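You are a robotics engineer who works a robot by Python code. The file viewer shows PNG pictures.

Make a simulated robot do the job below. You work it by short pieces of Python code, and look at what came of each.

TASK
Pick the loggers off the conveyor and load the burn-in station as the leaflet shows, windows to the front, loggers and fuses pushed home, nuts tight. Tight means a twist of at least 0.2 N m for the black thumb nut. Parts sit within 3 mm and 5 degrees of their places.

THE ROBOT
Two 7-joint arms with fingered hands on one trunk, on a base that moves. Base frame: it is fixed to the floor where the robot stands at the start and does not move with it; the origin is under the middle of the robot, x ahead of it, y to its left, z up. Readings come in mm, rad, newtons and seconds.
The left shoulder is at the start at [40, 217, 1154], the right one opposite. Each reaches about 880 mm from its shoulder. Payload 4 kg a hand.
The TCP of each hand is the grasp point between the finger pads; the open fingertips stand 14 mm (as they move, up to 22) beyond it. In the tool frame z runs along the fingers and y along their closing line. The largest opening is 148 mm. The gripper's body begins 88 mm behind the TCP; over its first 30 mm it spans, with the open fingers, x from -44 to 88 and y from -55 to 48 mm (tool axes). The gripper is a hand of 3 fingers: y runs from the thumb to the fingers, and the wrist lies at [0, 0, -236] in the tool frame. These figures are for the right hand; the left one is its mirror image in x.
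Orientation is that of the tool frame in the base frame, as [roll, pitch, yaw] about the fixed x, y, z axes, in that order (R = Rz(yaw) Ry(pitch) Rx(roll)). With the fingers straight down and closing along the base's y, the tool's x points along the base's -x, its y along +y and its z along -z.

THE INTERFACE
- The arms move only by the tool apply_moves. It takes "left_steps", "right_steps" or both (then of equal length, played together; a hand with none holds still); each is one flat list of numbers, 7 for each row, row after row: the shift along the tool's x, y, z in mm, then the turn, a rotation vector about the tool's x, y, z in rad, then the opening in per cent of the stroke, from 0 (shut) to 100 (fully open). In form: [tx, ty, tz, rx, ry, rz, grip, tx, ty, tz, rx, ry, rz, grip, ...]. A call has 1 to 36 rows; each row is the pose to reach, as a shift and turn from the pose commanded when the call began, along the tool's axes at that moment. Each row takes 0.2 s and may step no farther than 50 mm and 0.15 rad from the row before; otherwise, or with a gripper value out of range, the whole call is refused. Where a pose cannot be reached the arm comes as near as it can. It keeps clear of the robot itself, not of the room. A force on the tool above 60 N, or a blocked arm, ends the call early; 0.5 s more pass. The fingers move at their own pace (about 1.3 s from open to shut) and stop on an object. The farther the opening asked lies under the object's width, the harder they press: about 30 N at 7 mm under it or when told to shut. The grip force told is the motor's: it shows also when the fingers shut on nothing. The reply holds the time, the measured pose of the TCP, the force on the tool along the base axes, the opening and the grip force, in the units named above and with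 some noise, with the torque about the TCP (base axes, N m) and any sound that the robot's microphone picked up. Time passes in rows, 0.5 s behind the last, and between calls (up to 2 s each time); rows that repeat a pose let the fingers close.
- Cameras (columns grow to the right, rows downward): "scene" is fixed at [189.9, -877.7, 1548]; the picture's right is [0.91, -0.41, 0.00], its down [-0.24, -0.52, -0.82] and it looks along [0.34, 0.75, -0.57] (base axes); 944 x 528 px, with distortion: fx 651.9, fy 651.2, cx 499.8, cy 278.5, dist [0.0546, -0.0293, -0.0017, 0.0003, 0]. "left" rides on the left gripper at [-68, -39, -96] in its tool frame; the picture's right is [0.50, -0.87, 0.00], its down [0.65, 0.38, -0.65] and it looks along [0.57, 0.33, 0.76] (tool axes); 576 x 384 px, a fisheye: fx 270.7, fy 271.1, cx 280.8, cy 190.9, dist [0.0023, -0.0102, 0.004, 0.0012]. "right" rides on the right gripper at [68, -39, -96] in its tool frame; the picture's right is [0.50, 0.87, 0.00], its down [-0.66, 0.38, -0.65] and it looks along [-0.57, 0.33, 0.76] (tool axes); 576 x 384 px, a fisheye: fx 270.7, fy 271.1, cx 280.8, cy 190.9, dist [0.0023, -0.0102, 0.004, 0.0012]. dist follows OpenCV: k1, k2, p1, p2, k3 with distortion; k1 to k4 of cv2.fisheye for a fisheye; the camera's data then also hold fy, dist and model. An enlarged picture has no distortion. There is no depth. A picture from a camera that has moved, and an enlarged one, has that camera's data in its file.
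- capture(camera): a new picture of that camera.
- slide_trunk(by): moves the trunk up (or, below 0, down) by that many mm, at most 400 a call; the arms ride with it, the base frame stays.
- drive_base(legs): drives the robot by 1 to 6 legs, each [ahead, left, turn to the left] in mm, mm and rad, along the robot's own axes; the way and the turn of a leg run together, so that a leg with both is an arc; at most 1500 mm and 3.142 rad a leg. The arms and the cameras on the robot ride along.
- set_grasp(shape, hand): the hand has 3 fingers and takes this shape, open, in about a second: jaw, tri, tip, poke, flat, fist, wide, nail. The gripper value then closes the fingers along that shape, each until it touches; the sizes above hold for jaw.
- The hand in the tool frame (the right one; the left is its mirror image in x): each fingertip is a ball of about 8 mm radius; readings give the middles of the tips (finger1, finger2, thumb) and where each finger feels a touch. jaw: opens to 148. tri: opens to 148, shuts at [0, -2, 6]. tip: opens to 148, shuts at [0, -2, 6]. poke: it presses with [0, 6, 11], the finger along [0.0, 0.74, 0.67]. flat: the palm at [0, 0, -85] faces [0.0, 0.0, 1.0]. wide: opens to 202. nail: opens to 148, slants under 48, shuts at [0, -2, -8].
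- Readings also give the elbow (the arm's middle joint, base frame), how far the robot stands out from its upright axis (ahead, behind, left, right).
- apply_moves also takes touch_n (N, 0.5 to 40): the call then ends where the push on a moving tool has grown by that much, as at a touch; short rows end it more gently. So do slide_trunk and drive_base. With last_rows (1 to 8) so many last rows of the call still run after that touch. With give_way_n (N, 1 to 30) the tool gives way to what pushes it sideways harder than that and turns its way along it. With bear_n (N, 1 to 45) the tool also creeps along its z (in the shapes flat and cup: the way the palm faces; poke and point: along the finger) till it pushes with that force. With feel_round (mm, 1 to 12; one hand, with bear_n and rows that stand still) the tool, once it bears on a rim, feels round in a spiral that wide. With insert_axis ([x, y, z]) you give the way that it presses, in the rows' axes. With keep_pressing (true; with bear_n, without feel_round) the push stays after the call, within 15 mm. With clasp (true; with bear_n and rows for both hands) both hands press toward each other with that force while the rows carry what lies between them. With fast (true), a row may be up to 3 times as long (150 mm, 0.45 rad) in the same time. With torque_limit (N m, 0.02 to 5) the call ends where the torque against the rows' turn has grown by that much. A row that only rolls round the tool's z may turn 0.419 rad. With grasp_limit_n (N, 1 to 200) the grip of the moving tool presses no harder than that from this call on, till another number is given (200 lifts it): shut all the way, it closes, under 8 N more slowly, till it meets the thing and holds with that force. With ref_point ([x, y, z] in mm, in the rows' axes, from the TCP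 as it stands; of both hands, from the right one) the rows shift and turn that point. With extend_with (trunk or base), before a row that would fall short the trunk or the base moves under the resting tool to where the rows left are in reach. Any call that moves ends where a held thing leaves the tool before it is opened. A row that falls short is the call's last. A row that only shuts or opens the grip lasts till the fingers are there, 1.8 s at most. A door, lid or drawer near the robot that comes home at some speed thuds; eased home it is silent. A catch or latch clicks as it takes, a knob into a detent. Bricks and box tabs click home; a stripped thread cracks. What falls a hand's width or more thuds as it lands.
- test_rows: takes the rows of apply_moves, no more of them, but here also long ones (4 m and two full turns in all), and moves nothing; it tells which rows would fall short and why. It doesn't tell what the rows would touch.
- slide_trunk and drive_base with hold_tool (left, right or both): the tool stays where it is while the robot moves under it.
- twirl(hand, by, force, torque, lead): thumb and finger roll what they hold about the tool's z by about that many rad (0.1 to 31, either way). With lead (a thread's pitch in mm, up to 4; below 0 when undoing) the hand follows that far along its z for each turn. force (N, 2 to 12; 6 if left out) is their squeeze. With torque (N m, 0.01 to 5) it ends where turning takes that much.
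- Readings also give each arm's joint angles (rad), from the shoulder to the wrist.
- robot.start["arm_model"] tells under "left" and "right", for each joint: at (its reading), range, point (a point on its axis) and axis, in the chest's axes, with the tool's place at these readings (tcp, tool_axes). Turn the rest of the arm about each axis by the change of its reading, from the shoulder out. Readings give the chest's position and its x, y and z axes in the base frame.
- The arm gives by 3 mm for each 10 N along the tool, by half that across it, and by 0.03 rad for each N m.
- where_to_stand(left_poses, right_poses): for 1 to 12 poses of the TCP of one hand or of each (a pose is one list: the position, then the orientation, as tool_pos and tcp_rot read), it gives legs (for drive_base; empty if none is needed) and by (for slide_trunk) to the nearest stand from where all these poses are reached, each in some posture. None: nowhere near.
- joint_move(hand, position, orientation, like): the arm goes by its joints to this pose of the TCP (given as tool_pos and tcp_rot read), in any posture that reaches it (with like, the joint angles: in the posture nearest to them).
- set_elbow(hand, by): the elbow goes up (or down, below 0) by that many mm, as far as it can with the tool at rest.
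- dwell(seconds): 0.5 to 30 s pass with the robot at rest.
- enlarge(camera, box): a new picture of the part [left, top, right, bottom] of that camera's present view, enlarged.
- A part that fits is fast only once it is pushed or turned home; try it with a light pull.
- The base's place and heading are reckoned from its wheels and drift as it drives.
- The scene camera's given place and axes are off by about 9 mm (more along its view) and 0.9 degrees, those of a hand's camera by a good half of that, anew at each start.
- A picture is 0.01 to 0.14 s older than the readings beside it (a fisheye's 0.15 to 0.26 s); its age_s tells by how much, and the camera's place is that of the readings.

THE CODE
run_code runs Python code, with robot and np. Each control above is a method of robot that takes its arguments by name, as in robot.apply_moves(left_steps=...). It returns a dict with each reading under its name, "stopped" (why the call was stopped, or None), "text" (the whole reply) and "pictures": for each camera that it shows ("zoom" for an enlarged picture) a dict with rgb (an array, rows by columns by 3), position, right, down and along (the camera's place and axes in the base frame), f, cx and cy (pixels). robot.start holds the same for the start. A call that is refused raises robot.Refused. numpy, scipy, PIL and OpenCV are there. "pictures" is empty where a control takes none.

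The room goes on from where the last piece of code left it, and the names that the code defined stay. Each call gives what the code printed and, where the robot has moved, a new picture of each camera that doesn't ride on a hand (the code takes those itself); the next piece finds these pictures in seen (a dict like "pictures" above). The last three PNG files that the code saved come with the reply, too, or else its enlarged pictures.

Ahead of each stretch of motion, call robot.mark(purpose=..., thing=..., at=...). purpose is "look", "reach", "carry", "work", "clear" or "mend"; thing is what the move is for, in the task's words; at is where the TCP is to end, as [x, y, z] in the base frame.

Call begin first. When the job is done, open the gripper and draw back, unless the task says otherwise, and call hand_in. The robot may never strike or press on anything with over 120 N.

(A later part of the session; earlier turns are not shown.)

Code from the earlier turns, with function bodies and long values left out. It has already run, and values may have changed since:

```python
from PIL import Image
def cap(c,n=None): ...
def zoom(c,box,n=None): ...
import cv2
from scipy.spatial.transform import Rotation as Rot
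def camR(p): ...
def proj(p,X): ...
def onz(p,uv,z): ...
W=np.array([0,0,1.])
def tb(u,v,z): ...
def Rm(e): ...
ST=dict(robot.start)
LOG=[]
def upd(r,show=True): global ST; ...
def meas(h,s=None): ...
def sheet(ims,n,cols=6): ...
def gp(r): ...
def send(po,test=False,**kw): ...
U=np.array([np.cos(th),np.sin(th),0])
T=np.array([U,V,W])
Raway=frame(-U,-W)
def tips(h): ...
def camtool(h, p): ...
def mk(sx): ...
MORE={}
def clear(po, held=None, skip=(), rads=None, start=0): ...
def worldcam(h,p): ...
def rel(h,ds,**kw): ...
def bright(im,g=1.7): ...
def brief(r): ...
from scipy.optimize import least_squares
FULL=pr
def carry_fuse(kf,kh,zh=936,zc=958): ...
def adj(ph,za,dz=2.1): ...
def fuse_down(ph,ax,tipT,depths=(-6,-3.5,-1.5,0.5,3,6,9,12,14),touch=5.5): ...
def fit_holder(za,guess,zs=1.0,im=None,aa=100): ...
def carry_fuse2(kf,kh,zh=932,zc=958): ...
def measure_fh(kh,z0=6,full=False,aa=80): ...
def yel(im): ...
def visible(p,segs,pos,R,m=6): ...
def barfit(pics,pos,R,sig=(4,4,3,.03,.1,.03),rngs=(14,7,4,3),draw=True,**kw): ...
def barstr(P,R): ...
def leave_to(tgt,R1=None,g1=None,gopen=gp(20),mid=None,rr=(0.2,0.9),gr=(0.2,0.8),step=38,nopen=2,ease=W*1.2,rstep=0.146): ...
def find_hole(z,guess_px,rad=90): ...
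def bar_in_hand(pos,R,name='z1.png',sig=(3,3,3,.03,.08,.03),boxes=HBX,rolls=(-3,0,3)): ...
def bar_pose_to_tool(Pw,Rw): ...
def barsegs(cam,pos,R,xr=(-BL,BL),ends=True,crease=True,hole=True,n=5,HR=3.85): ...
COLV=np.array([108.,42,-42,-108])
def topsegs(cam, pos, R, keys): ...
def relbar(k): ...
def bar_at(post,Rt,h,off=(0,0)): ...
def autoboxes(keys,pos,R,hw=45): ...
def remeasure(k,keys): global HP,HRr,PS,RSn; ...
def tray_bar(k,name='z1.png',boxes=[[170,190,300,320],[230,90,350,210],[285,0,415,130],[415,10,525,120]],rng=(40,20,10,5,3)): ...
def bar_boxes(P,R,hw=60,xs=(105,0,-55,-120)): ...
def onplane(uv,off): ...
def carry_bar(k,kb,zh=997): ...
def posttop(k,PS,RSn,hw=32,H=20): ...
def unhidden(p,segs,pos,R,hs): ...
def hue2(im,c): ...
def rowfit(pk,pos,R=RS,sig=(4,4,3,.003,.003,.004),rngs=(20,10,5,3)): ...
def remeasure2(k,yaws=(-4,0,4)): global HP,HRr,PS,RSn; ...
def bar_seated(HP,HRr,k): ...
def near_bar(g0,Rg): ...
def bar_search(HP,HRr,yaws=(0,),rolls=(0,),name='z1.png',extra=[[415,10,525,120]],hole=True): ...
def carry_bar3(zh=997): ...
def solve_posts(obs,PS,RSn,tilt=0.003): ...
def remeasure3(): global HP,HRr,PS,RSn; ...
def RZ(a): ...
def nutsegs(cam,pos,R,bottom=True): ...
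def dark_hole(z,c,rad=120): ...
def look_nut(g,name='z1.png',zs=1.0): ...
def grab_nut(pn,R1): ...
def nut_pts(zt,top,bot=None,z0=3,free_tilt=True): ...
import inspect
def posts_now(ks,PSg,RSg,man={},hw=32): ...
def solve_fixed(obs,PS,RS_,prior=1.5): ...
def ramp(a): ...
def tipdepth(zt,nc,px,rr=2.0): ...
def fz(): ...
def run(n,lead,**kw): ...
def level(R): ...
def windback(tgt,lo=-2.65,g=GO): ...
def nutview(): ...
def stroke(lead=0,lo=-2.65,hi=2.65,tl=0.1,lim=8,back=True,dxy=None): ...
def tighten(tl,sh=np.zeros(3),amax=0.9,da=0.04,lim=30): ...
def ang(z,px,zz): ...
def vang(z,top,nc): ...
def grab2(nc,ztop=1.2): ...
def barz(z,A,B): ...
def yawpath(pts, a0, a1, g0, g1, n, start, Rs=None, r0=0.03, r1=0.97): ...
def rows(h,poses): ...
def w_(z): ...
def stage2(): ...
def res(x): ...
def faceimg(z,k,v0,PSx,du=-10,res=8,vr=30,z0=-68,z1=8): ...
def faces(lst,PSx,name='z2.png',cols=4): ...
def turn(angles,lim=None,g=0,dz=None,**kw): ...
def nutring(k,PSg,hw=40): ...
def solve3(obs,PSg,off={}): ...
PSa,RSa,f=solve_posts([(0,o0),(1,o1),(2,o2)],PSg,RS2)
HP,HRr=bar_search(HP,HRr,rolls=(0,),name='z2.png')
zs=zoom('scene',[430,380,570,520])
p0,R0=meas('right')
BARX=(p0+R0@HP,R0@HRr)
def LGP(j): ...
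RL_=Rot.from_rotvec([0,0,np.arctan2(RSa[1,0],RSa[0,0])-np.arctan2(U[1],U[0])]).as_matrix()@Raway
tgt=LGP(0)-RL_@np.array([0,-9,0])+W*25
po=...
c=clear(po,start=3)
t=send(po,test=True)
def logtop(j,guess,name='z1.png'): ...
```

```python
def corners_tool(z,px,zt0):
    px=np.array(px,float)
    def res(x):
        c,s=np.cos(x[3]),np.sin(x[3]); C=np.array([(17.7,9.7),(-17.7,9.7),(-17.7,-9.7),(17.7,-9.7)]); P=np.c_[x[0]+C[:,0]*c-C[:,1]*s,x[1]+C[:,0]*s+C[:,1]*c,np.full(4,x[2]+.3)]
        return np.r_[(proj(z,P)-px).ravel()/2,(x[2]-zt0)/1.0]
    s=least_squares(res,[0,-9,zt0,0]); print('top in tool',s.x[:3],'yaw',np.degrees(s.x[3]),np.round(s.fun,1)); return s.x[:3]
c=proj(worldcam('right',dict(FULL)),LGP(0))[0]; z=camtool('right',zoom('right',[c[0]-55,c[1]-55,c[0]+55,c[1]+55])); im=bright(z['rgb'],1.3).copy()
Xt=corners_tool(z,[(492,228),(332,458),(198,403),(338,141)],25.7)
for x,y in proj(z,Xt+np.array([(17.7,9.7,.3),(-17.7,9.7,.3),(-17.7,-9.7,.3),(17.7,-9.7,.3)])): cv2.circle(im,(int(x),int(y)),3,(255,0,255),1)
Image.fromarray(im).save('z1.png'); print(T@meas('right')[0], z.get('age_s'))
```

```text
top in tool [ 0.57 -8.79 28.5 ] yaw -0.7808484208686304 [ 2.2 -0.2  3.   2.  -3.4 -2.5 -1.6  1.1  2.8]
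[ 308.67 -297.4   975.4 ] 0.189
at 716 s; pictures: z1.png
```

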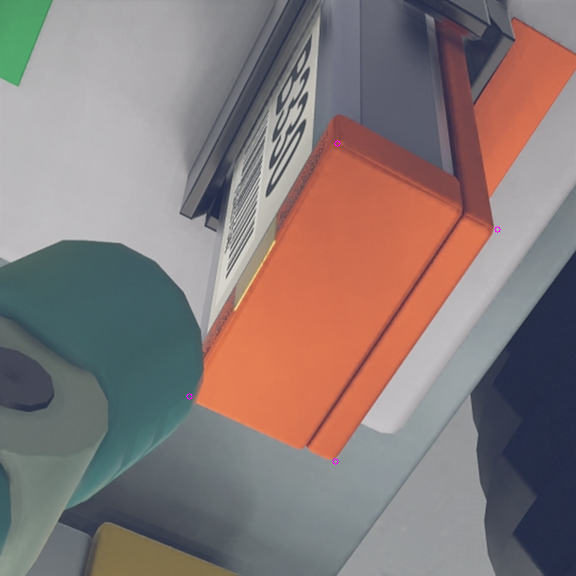

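```python
r=upd(robot.dwell(seconds=0.5),False); brief(r)
c=proj(worldcam('right',dict(FULL)),LGP(0))[0]; z=camtool('right',zoom('right',[c[0]-55,c[1]-55,c[0]+55,c[1]+55])); im=bright(z['rgb'],1.3).copy()
for x,y in proj(z,Xt+np.array([(17.7,9.7,.3),(-17.7,9.7,.3),(-17.7,-9.7,.3),(17.7,-9.7,.3)])): cv2.circle(im,(int(x),int(y)),3,(255,0,255),1)
Image.fromarray(im).save('z1.png')
```

```text
t=716.9 stopped=None
 L [ 384.7 -108.6 1139.7] F=[-0.3 -0.3  0.4] open=54.7 gf=0.0 margin=0.45
 R [ 308.9 -297.4  975.5] F=[ 0.5 -0.2  0.1] open=46.4 gf=0.1 margin=0.26
  >> left_mean force: [-0.15, -0.11, 0.03]
  >> right_mean force: [-0.06, 0.09, 0.01]
at 717 s; pictures: scene, z1.png
```

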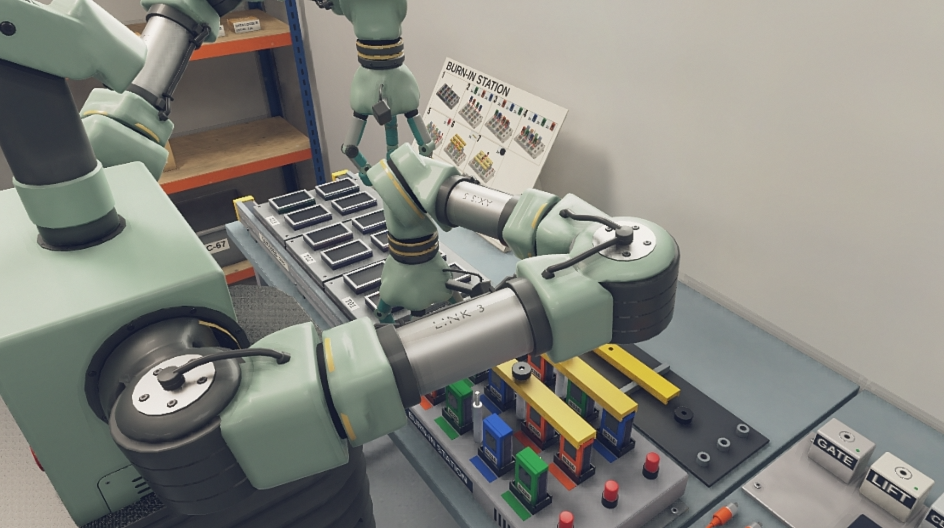

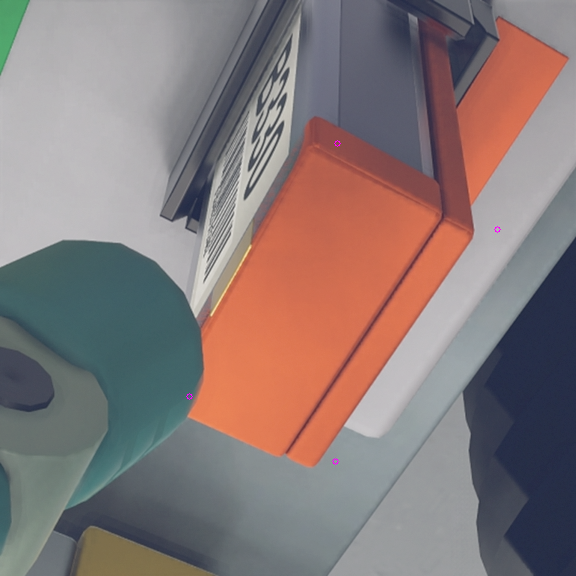

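```python
Xt=corners_tool(z,[(472,231),(313,465),(176,409),(313,144)],26)
def grip_logger(Xt,lim=14):
    p,R=meas('right'); d=R@(Xt-np.array([0,-9,-7.0])); lat=d-W*(d@W); dz=d@W; g=gp(31)
    po={'right':[(p+lat*a+W*dz*b,R,g) for a,b in((.6,.12),(1,.4),(1,.72),(1,.93),(1,1),(1,1))]+[(p+d,R,0)]*3}
    r=send(po,grasp_limit_n=lim); tips('right'); return r
def logview(name=None):
    cap('right'); z=camtool('right',zoom('right',[215,85,345,215])); 
    if name: Image.fromarray(bright(z['rgb'],1.4)).save(name)
    return z
r=grip_logger(Xt); za=logview('z1.png')
```

```text
top in tool [ -0.42 -10.92  27.2 ] yaw -1.0273805418499249 [ 1.4  0.1  3.1  1.1 -2.9 -2.7 -1.4  1.5  1.2]
t=720.3 stopped=None
 L [ 384.7 -108.5 1139.7] F=[-0.8 -0.9  0.2] open=54.7 gf=0.0 margin=0.45
 R [ 314.3 -298.1  942.1] F=[0.9 0.2 0.1] open=25.2 gf=13.9 margin=0.26
  >> left_mean force: [-0.07, 0.16, -0.03]
  >> right_mean force: [0.31, 0.06, 0.09]
right tips [[7.8, 7.1, 2.8], [-8.5, 7.6, 2.3], [-0.3, -22.7, 4.8]] {'right_touch': [[7.5, 1.9, 3.1], [-7.8, 2.0, 2.8], [0.7, -18.3, 5.9]]}
at 720 s; pictures: scene, z1.png
```

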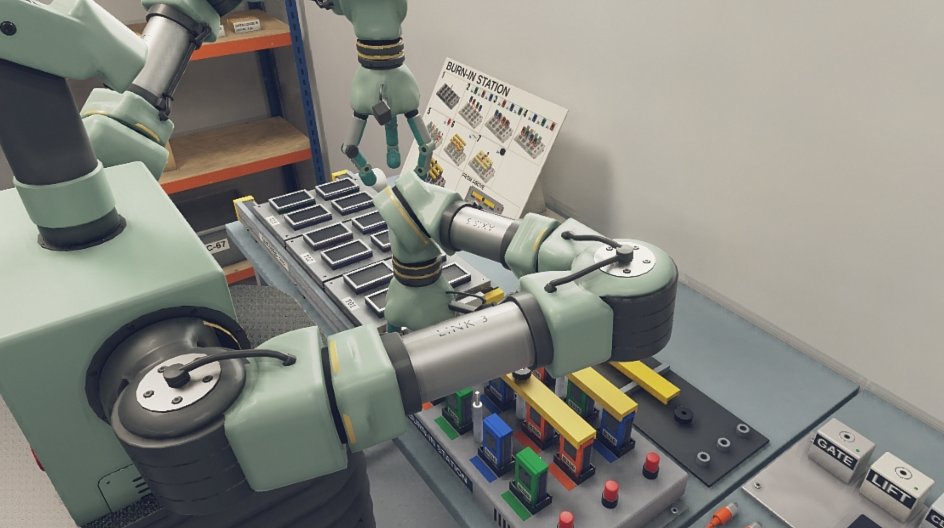

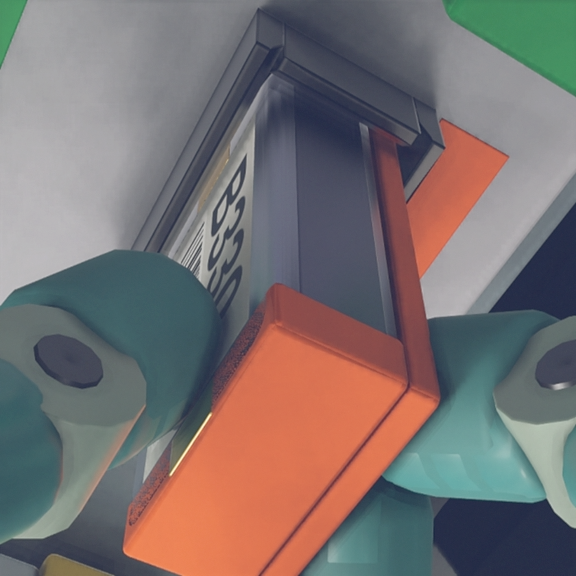

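```python
def pulltest(za,tn=2.2):
    z0=meas('right')[0][2]
    r=rel('right',[(W*h,0) for h in np.arange(0.5,6.1,0.5)],touch_n=tn); print('rose',meas('right')[0][2]-z0); zb=logview(); sheet([bright(za['rgb'],1.5),bright(zb['rgb'],1.5)],'z1.png',2); return r
r=pulltest(za)
```

```text
t=722.8 stopped=None
 L [ 384.6 -108.5 1139.7] F=[-0.6  0.1  0.4] open=54.7 gf=0.0 margin=0.45
 R [ 312.9 -298.   947.5] F=[ 0.8  0.1 -0.2] open=25.0 gf=14.3 margin=0.26
rose 5.399999999999977
at 723 s; pictures: scene, z1.png
```

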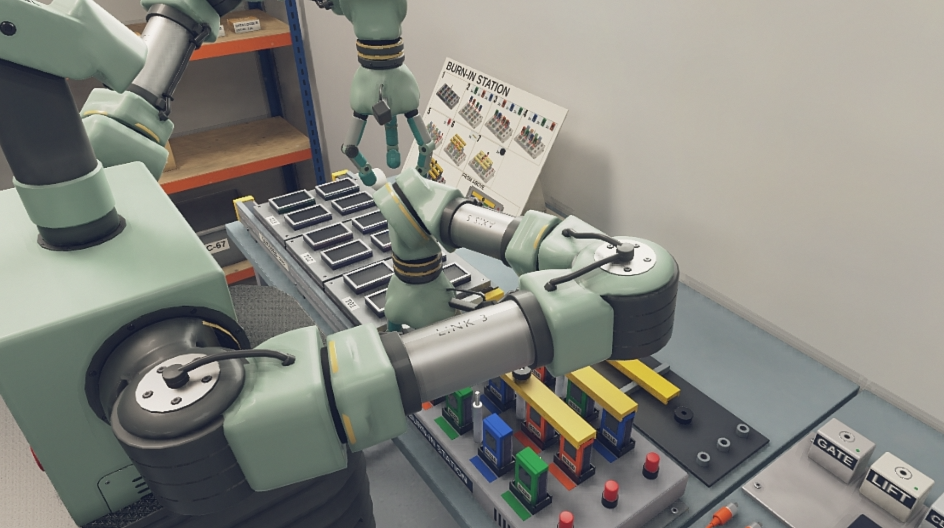

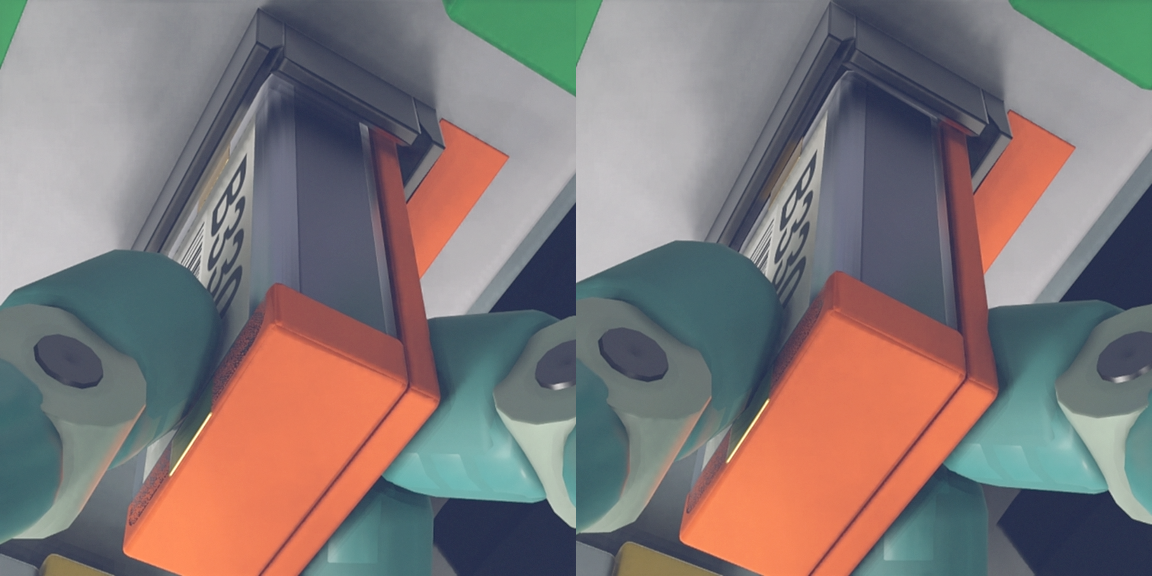

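```python
tips('right'); l0,l1=LOG[-2],LOG[-1]; print(l0['right_tcp_rot'],l1['right_tcp_rot'],l1['right_ft_torque'])
def wc(z,l):
    p,R=np.array(l['right_tool_pos']),Rm(l['right_tcp_rot']); q=dict(z); q['position']=p+R@z['position']; q['right'],q['down'],q['along']=(R@camR(z)).T; return q
zb=logview(); A=wc(za,l0); B=wc(zb,l1)
for nm,px,zz_ in(('socket corner',(260,8),886),('sticker corner',(509,156),886),('logger top corner',(439,400),950),('green top',(447,15),950)):
    X=onz(A,px,zz_); print(nm,px,'would now be at',proj(B,X)[0])
sheet([cv2.resize(bright(x['rgb'],1.7)[0:300,100:540],None,fx=2,fy=2,interpolation=cv2.INTER_CUBIC) for x in(za,zb)],'z1.png',2)
zs=zoom('scene',[400,370,480,440]); Image.fromarray(bright(zs['rgb'],1.4)).save('z2.png')
```

```text
right tips [[9.4, 5.9, 2.4], [-9.2, 6.3, 2.4], [0.0, -24.1, 6.3]] {'right_touch': [[9.2, -0.1, 3.6], [-8.9, 0.5, 3.5], [-0.1, -19.3, 6.2]]}
[-3.14, -0.004, -1.36] [-3.141, -0.001, -1.358] [0.03, -0.02, 0.0]
socket corner (260, 8) would now be at [253.25 -11.66]
sticker corner (509, 156) would now be at [497.35 135.3 ]
logger top corner (439, 400) would now be at [423.99 364.38]
green top (447, 15) would now be at [428.7  -14.82]
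at 723 s; pictures: z1.png, z2.png
```

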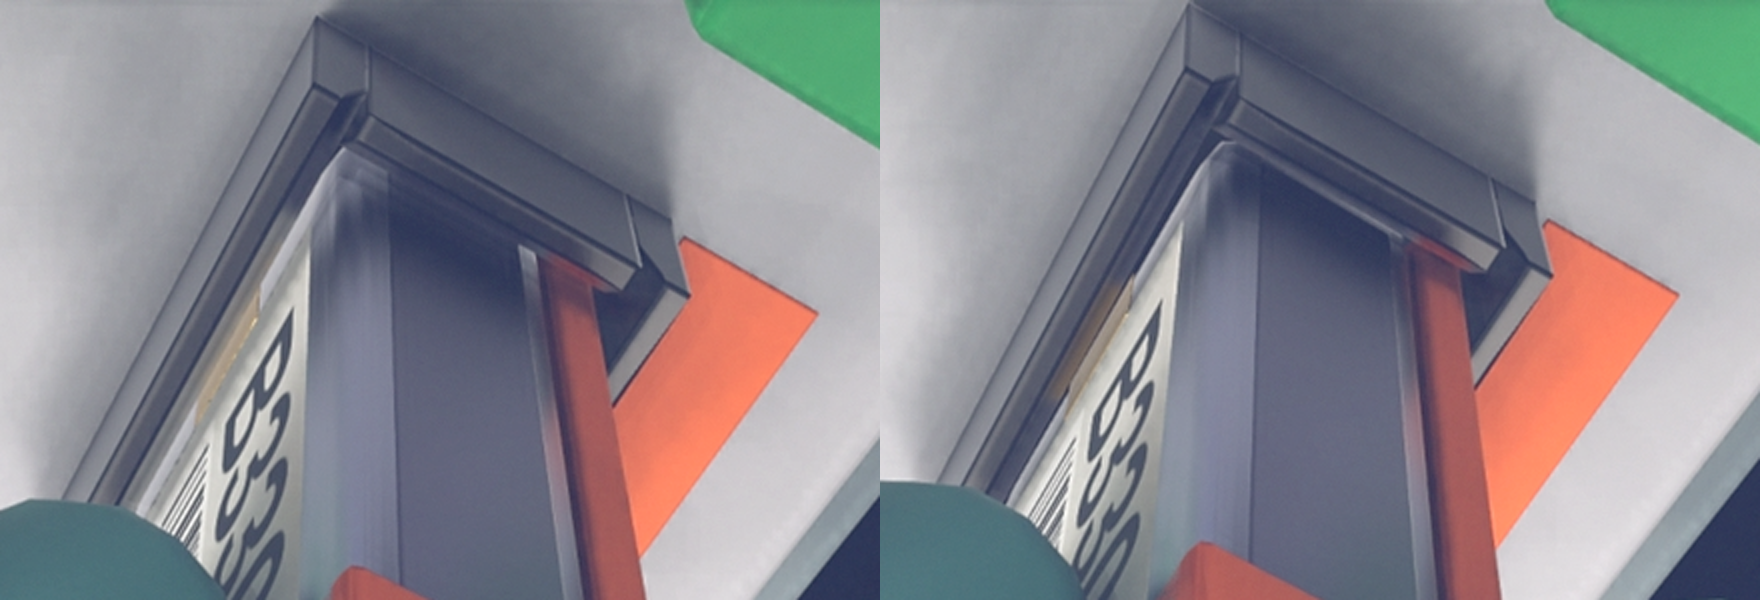

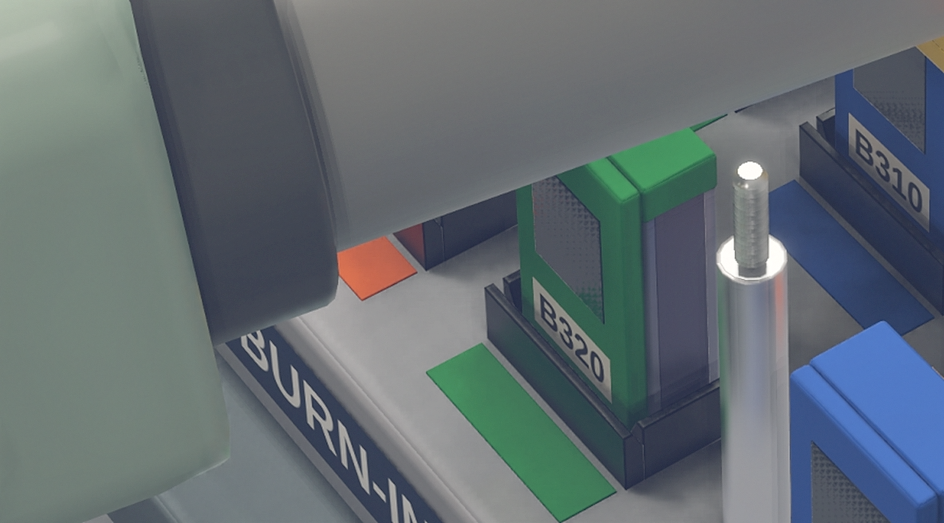

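```python
z0=meas('right')[0][2]
r=rel('right',[(W*h,0) for h in np.arange(0.6,4.3,0.6)],touch_n=2.2); print('rose',meas('right')[0][2]-z0); tips('right'); zc=logview()
sheet([bright(x['rgb'],1.6) for x in(za,zb,zc)],'z1.png',3)
```

```text
t=724.5 stopped=None
 L [ 384.7 -108.6 1139.7] F=[-0.3  0.6 -0.6] open=54.7 gf=0.0 margin=0.45
 R [ 313.4 -298.1  952. ] F=[ 0.4 -0.3 -0.5] open=25.5 gf=14.6 margin=0.26
rose 4.5
right tips [[9.4, 5.9, 2.4], [-9.2, 6.3, 2.4], [0.0, -24.1, 6.3]] {'right_touch': [[9.9, 0.8, 3.6], [-9.0, -0.3, 3.8], [0.1, -19.6, 6.2]]}
at 724 s; pictures: scene, z1.png
```

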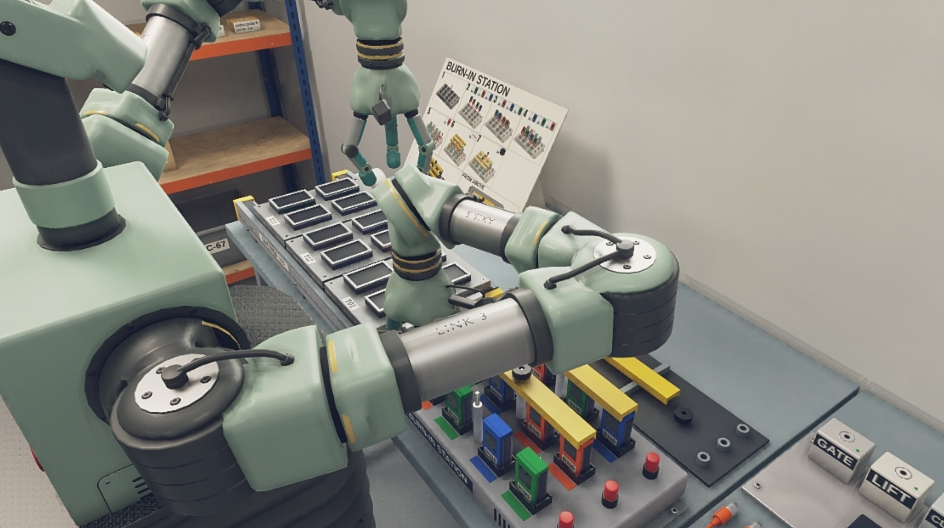

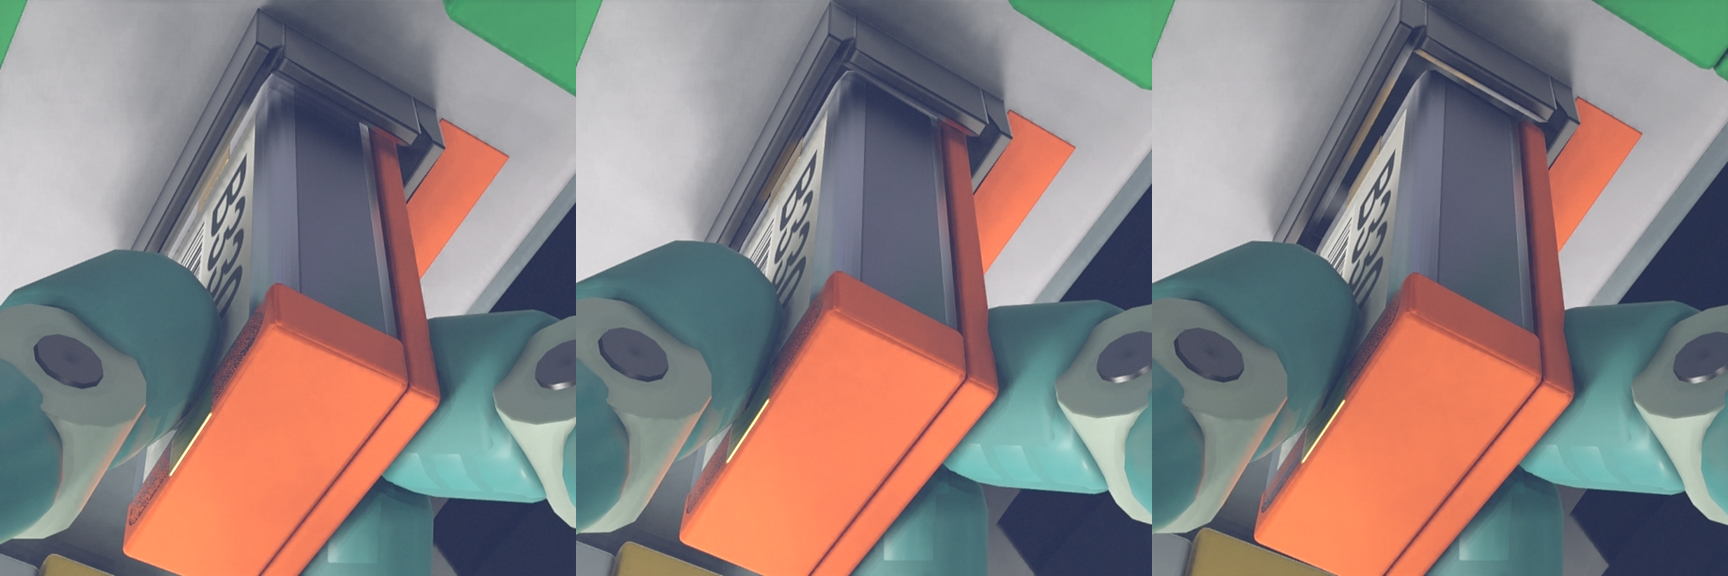

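```python
def press_home(h,lim=22):
    r=rel('right',[(np.zeros(3),0)]+[(-W*x,0) for x in(h*.35,h*.7,h,h+2.2,h+4.4,h+6.2,h+7.5)],touch_n=22,grasp_limit_n=lim); tips('right'); print(ST['right_ft_torque']); return r
r=press_home(9.9); zd=logview(); sheet([bright(x['rgb'],1.6) for x in(za,zd)],'z1.png',2)
```

```text
t=726.4 stopped=None
 L [ 383.6 -108.7 1141.4] F=[ 0.6 -0.1  0.7] open=54.7 gf=0.1 margin=0.45
 R [ 313.5 -298.3  940.7] F=[-1.  -1.4 14.7] open=26.3 gf=21.9 margin=0.26
  >> heard: snap
right tips [[8.1, 6.0, 3.4], [-9.2, 6.3, 2.4], [0.4, -23.9, 4.6]] {'right_touch': [[8.3, 1.5, 5.4], [-9.9, 0.7, 6.1], [0.7, -19.4, 4.5]]}
[0.05, -0.05, 0.02]
at 726 s; pictures: scene, z1.png
```

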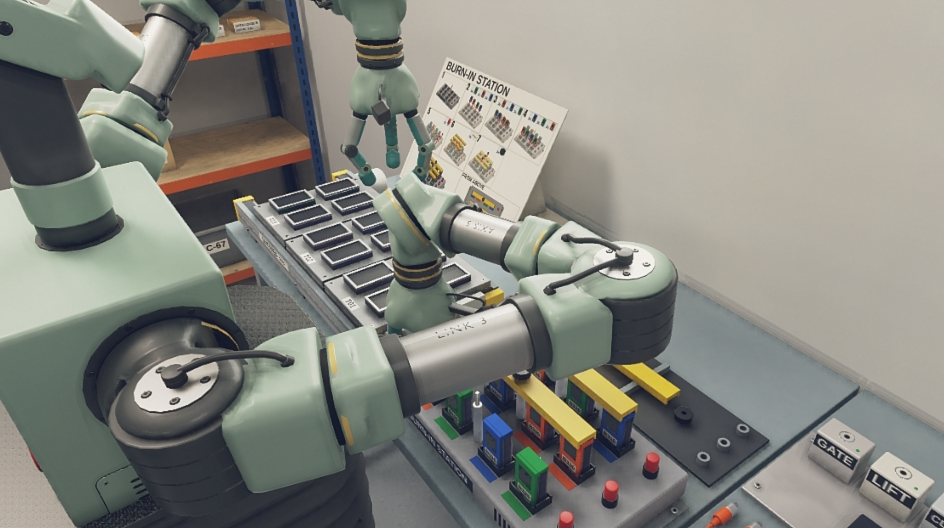

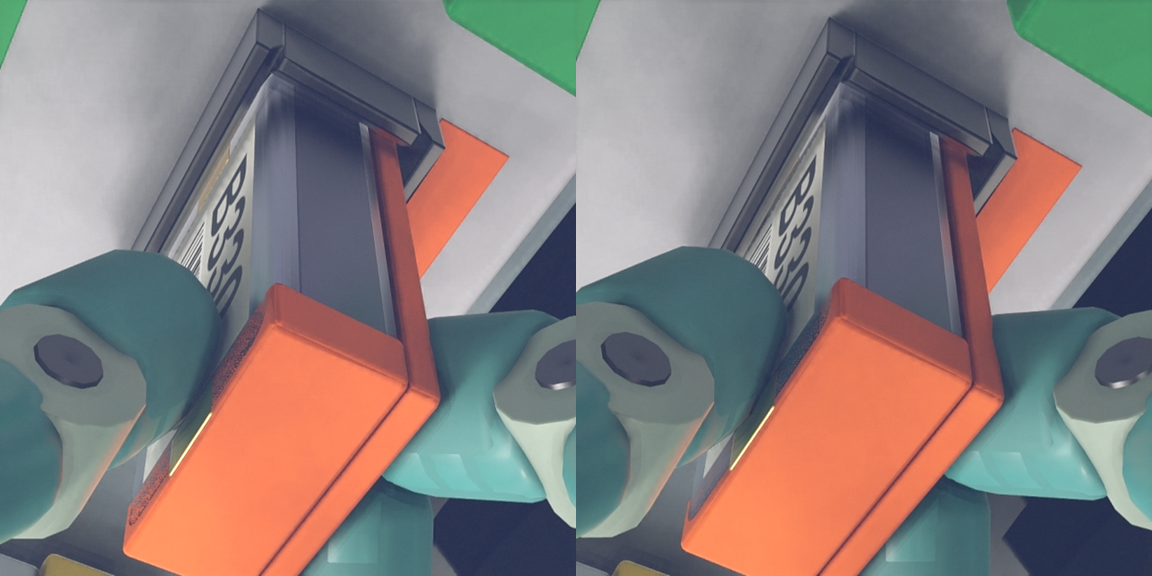

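```python
import inspect
for l in LOG[-12:]:
    p,R=meas('right',l); print(round(l['time_s'],1),np.round(T@p,1),np.round(T@np.array(l['right_ft_force']),1),l['right_opening'],l['right_gripper_force'])
print(COLV,T@PSa,RSa)
```

```text
699.1 [ 316.9 -407.9 1004.3] [-0.1 -0.5 -0.1] 56.4 0.1
700.0 [ 317.1 -408.  1004.3] [-0.9 -0.   0.2] 146.9 0.0
706.0 [ 317.  -403.   956.6] [-2.1  1.8  0.4] 36.7 9.2
708.3 [ 316.3 -402.8  986.4] [-0.5  0.1 -0.1] 35.9 9.1
711.5 [ 592.6 -359.3  876.8] [ 0.2 -0.5 -0.4] 35.6 10.2
713.2 [ 595.6 -360.5  869.5] [ 0.3 -0.4  0.8] 35.6 10.4
716.4 [ 308.7 -297.4  975.4] [-0.3  0.3  0.5] 46.4 0.0
716.9 [ 308.9 -297.4  975.5] [ 0.5 -0.2  0.1] 46.4 0.1
720.3 [ 314.3 -298.1  942.1] [0.9 0.2 0.1] 25.2 13.9
722.8 [ 312.9 -298.   947.5] [ 0.8  0.1 -0.2] 25.0 14.3
724.5 [ 313.4 -298.1  952. ] [ 0.4 -0.3 -0.5] 25.5 14.6
726.4 [ 313.5 -298.3  940.7] [-1.  -1.4 14.7] 26.3 21.9
[ 108.   42.  -42. -108.] [ 463.01 -406.12  949.9 ] [[ 0.98 -0.21 -0.  ]
 [ 0.21  0.98 -0.  ]
 [ 0.    0.    1.  ]]
at 726 s; pictures: none, as the robot has not moved
```

View /tmp/z1.png

```text
The path /tmp/z1.png does not exist. Please provide a valid path.
```

```python
for l in LOG:
    for s in l['text'].split('\n'):
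        if any(w in s.lower() for w in('pop','snap','click','thud','crack','sound','heard')): print(round(l['time_s'],1),s)
print(LOG[-1]['text'])
z=logview('z1.png'); cap('scene','s.png'); cap('right','r.png')
```

```text
46.8 heard: snap
47.9 heard: pop
50.5 heard: snap
77.0 heard: snap
107.8 heard: snap
133.7 heard: snap
158.2 heard: snap
182.8 heard: snap
208.1 heard: snap
232.2 heard: snap
256.9 heard: snap
282.4 heard: snap
308.1 heard: snap
334.5 heard: snap
353.2 heard: snap
366.1 heard: snap
378.0 heard: snap
632.9 heard: pop
633.6 heard: pop
726.4 heard: snap
time_s: 726.4
left_tool_pos: [397.8, -27.2, 1141.4]
left_tcp_rot: [3.141, 0.005, 1.779]
left_ft_force: [0.6, 0.0, 0.7]
left_ft_torque: [0.01, -0.01, 0.02]
left_opening: 54.7
left_gripper_force: 0.1
left_shape: jaw
left_fingertips: [[-30.3, 16.9, 5.8], [30.0, 17.1, 6.1], [0.5, -35.4, 5.9]]
left_joint angles: [2.332, 0.583, -1.883, 1.885, -1.518, 1.838, -2.55]
left_elbow: [213.7, 187.6, 1372.2]
right_tool_pos: [368.3, -227.2, 940.7]
right_tcp_rot: [-3.136, 0.001, -1.361]
right_ft_force: [-0.7, -1.6, 14.7]
right_ft_torque: [0.05, -0.05, 0.02]
right_opening: 26.3
right_gripper_force: 21.9
right_shape: jaw
right_fingertips: [[8.1, 6.0, 3.4], [-9.2, 6.3, 2.4], [0.4, -23.9, 4.6]]
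right_touch: [[8.3, 1.5, 5.4], [-9.9, 0.7, 6.1], [0.7, -19.4, 4.5]]
right_joint angles: [1.651, 0.363, -1.59, 2.258, -2.103, 1.857, 1.316]
right_elbow: [482.6, -483.5, 1186.6]
right joints allow a turn about the tool's z of: [2.269, -4.538]
trunk travel left (down, up): [-330.0, 176.0]
robot x, y, heading: [31.0, -263.8, 0.221]
stands out: [469.0, 276.0, 465.0, 379.0]
chest position: [33.3, -256.7, 1158.6]
chest axes: [[0.9755, 0.2202, -0.003], [-0.2202, 0.9755, -0.0005], [0.0028, 0.0011, 1.0]]
heard: snap
at 726 s; pictures: z1.png, s.png, r.png
```

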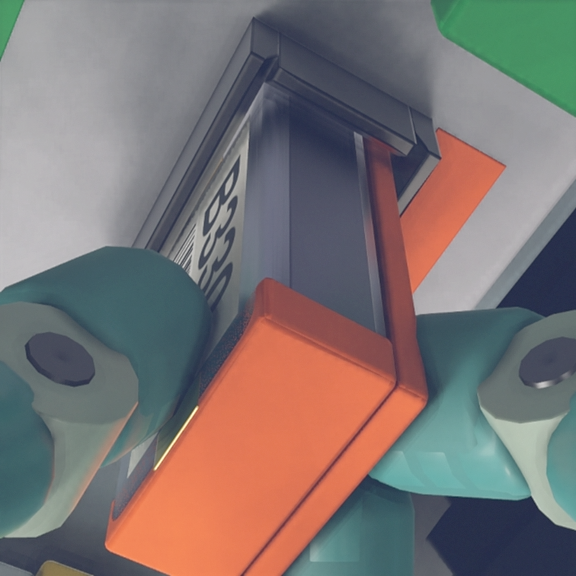

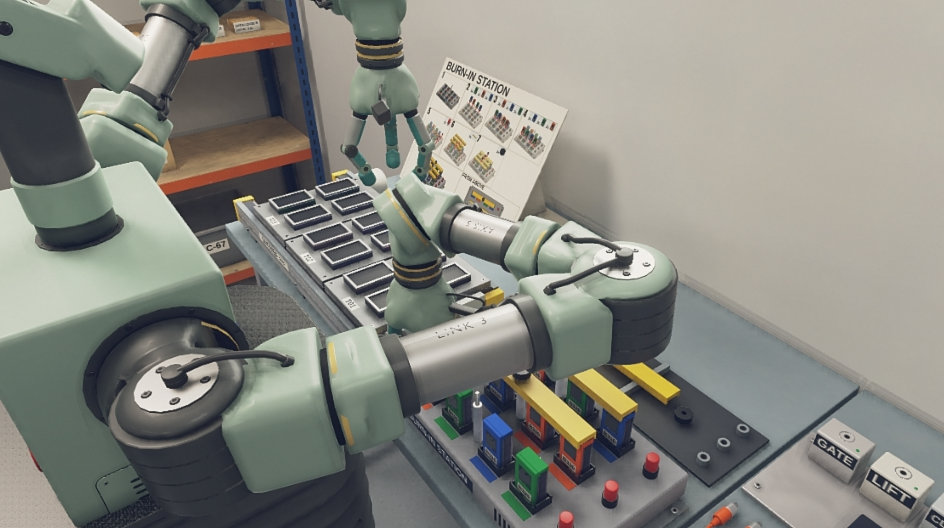

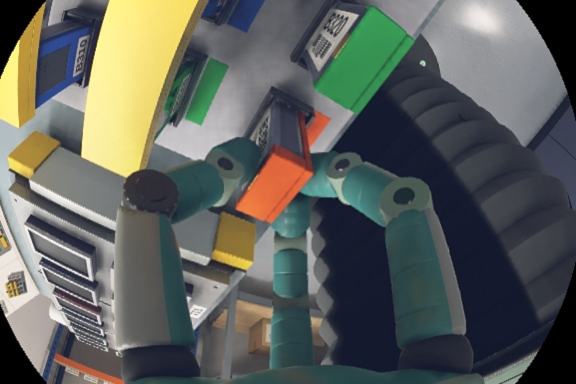

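```python
robot.mark(purpose='mend',thing='orange logger, front row (light pull check)',at=list(meas('right')[0]+W*5))
r=rel('right',[(W*h,0) for h in (3,6,8,8.8,8.8)])
z=logview('z1.png')
```

```text
t=727.4 stopped=None
 L [ 386.2 -109.9 1140.3] F=[-0.1  0.2  0.5] open=54.7 gf=0.1 margin=0.45
 R [ 313.6 -298.6  941.4] F=[-1.1 -1.8 -5.6] open=25.4 gf=21.8 margin=0.26
at 727 s; pictures: scene, z1.png
```

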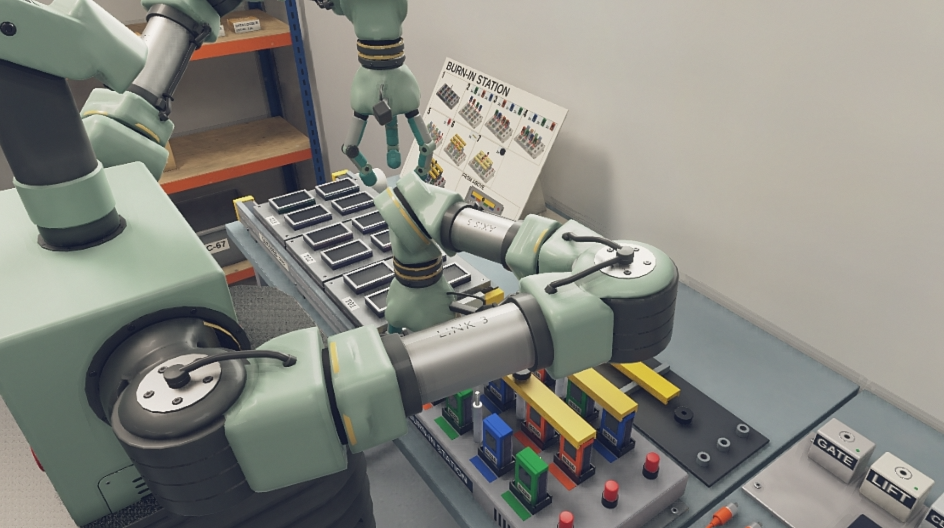

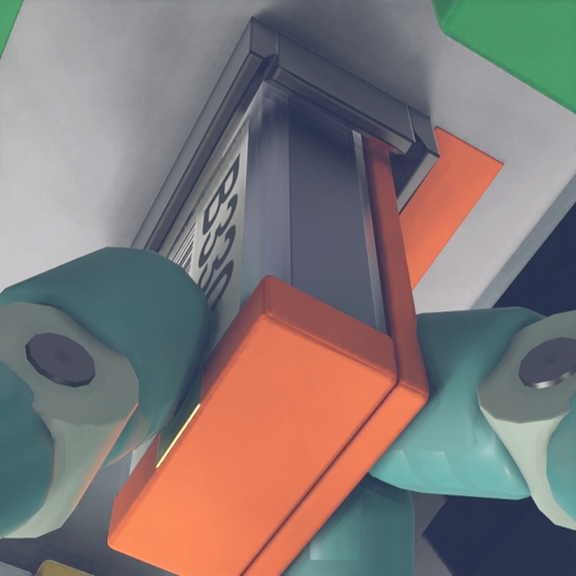

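```python
hov=LGP(3)-RL_@np.array([0,-9,0])+W*25
q=T@meas('right')[0]; qh=T@hov; print(q,qh)
po=leave_to(hov,RL_,gp(31),gopen=gp(31),mid=[tb(q[0],q[1],975),tb(q[0],q[1]-25,992),tb(qh[0],-406,994),tb(qh[0],qh[1]+20,990),hov],ease=-W*1.5,nopen=2)
po['right'].append(po['right'][-1])
print(send(po,test=True))
```

```text
[ 313.64 -298.55  941.4 ] [ 314.33 -514.56  974.8 ]
[(314, -299, 940), (314, -299, 940), (314, -299, 952), (314, -307, 979), (314, -339, 991), (314, -375, 993), (314, -411, 993), (314, -447, 992), (314, -482, 988), (314, -505, 981), (314, -515, 975)]
every row is in reach
at 727 s; pictures: scene
```

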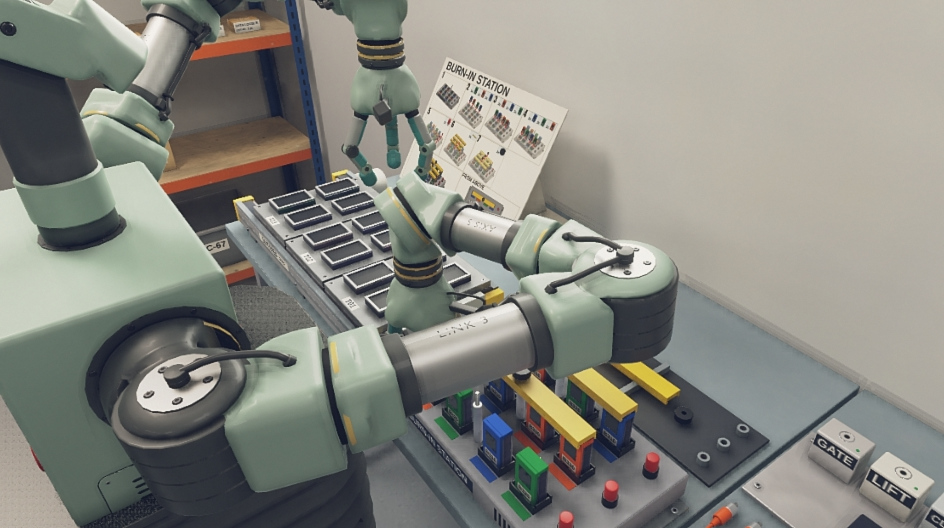

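```python
robot.mark(purpose='mend',thing='green logger, front row right end',at=list(hov))
r=send(po)
cap('right'); z=camtool('right',zoom('right',[215,85,345,215])); im=bright(z['rgb'],1.4).copy()
p,R=meas('right'); Xt0=R.T@(LGP(3)-p); print(Xt0)
C=np.array([(17.7,9.7),(-17.7,9.7),(-17.7,-9.7),(17.7,-9.7)])
px=proj(z,np.c_[C+Xt0[:2],np.full(4,Xt0[2])]); print(px)
for x,y in px: cv2.circle(im,(int(x),int(y)),3,(255,0,255),-1)
Image.fromarray(im).save('z1.png')
```

```text
t=730.8 stopped=None
 L [ 383.7 -109.9 1140.6] F=[0.8 0.  0.1] open=54.7 gf=0.1 margin=0.45
 R [ 312.3 -514.2  976. ] F=[-0.5  0.8  0.5] open=46.7 gf=0.0 margin=0.10
[  0.38 -11.01  26.21]
[[391.55 208.79]
 [254.71 407.42]
 [128.93 351.44]
 [253.2  134.67]]
at 731 s; pictures: scene, z1.png
```

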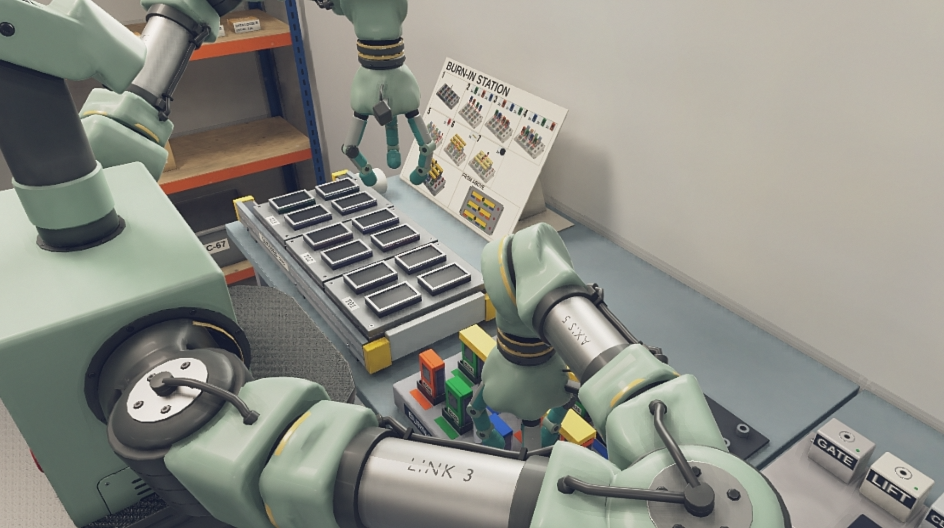

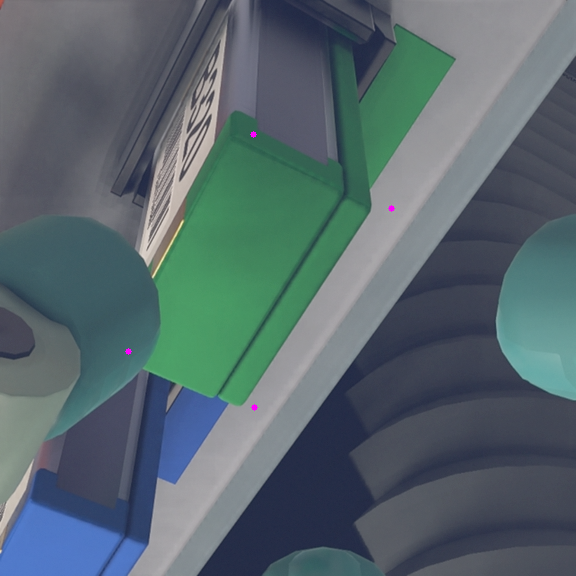

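```python
Xt=corners_tool(z,[(369,207),(243,405),(116,356),(232,124)],26.2)
r=grip_logger(Xt); za=logview('z2.png')
```

```text
top in tool [ -0.16 -13.2   25.54] yaw -1.4327276217390426 [ 1.7 -2.2 -0.1  0.3 -0.7 -2.  -0.9  3.5 -0.7]
t=734.4 stopped=None
 L [ 383.6 -109.8 1140.6] F=[-0.1 -0.7 -0.3] open=54.7 gf=0.1 margin=0.45
 R [ 317.3 -514.6  944.7] F=[ 0.2 -0.6  1.2] open=23.4 gf=13.9 margin=0.10
  >> left_mean force: [-0.08, -0.1, -0.05]
  >> right_mean force: [0.11, 0.14, 0.22]
  >> heard: pop
right tips [[6.9, 7.5, 3.2], [-7.7, 7.9, 3.3], [-0.1, -24.2, 6.4]] {'right_touch': [[6.1, 2.0, 3.0], [-5.9, 2.4, 2.7], [0.1, -19.6, 6.1]]}
at 734 s; pictures: scene, z2.png
```

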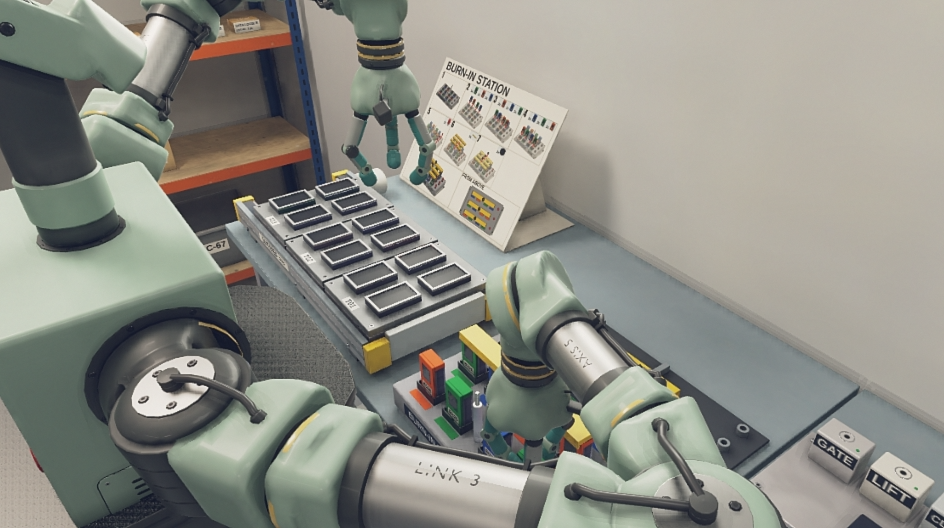

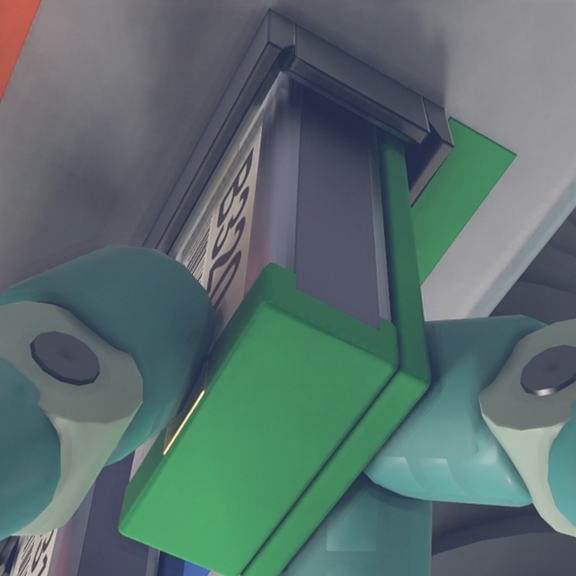

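```python
z0=meas('right')[0][2]
r=rel('right',[(W*h,0) for h in (2,5,8,10)])
h=meas('right')[0][2]-z0; print(h)
zb=logview(); sheet([bright(za['rgb'],1.5),bright(zb['rgb'],1.5)],'z1.png',2)
```

```text
t=735.8 stopped=None
 L [ 383.8 -109.9 1140.6] F=[0.1 0.2 1.4] open=54.7 gf=0.0 margin=0.45
 R [ 319.2 -513.3  953.9] F=[ 0.3  0.8 -0.8] open=22.8 gf=14.1 margin=0.11
9.199999999999932
at 736 s; pictures: scene, z1.png
```

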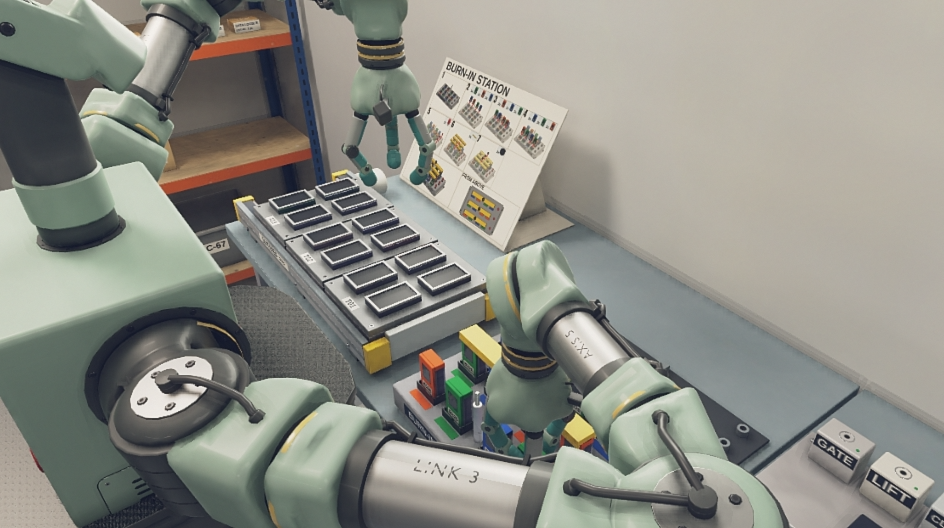

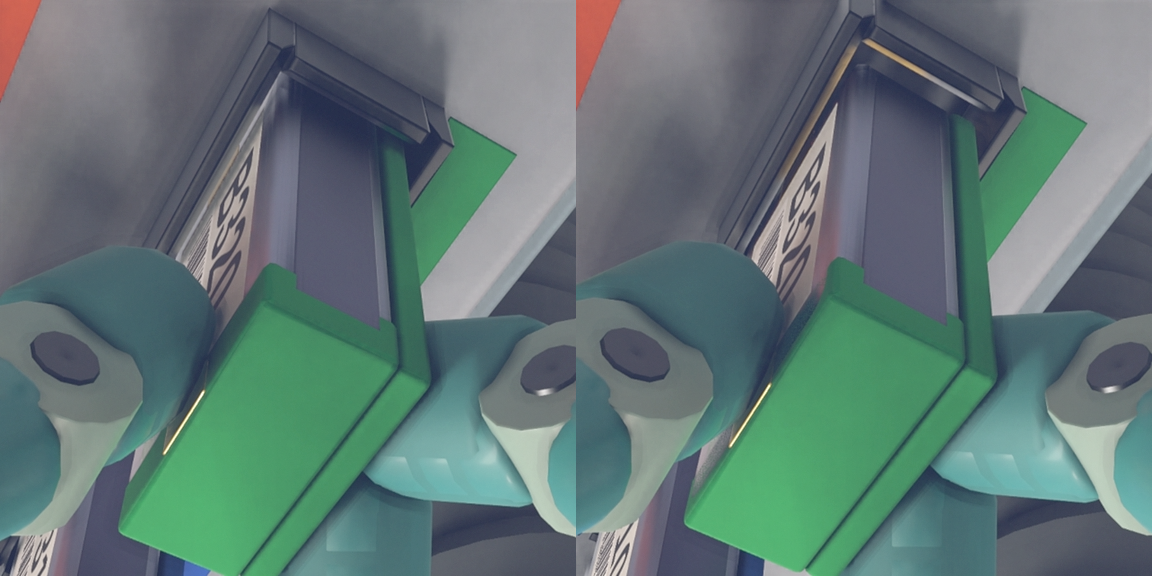

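```python
for zp in (880,890,900):
    for nm,zz,tz,pts in (('00',za,941.4,[(441,129),(505,166),(441,158)]),('za',za,944.7,[(451,117),(517,154),(454,146)]),('zb',zb,953.9,[(447,87),(511,125),(452,115)])):
        print(zp,nm,[np.round(onz(zz,np.array(x,float),tz-zp)[:2],1) for x in pts])
print(ST['right_tcp_rot'],LOG[-2]['right_tcp_rot'],LOG[-4]['right_tcp_rot'])
Image.fromarray(bright(zb['rgb'],1.6)).resize((1152,1152),Image.BICUBIC).save('z1.png')
```

```text
880 00 [array([18.7, 10.2]), array([18.7, 22.2]), array([14.9, 12.9])]
880 za [array([20. , 11.6]), array([20.2, 24. ]), array([16.4, 14.7])]
880 zb [array([21. , 11.4]), array([21., 24.]), array([17.7, 14.7])]
890 00 [array([21.8,  6.8]), array([21.8, 18. ]), array([18.2,  9.3])]
890 za [array([23. ,  8.1]), array([23.1, 19.8]), array([19.6, 11. ])]
890 zb [array([23.8,  8.1]), array([23.7, 20. ]), array([20.6, 11.2])]
900 00 [array([24.9,  3.3]), array([24.9, 13.8]), array([21.5,  5.7])]
900 za [array([25.9,  4.7]), array([26.1, 15.6]), array([22.7,  7.4])]
900 zb [array([26.5,  4.9]), array([26.5, 16. ]), array([23.5,  7.8])]
[-3.141, 0.001, -1.359] [-3.139, 0.001, -1.359] [3.14, -0.005, -1.359]
at 736 s; pictures: z1.png
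```

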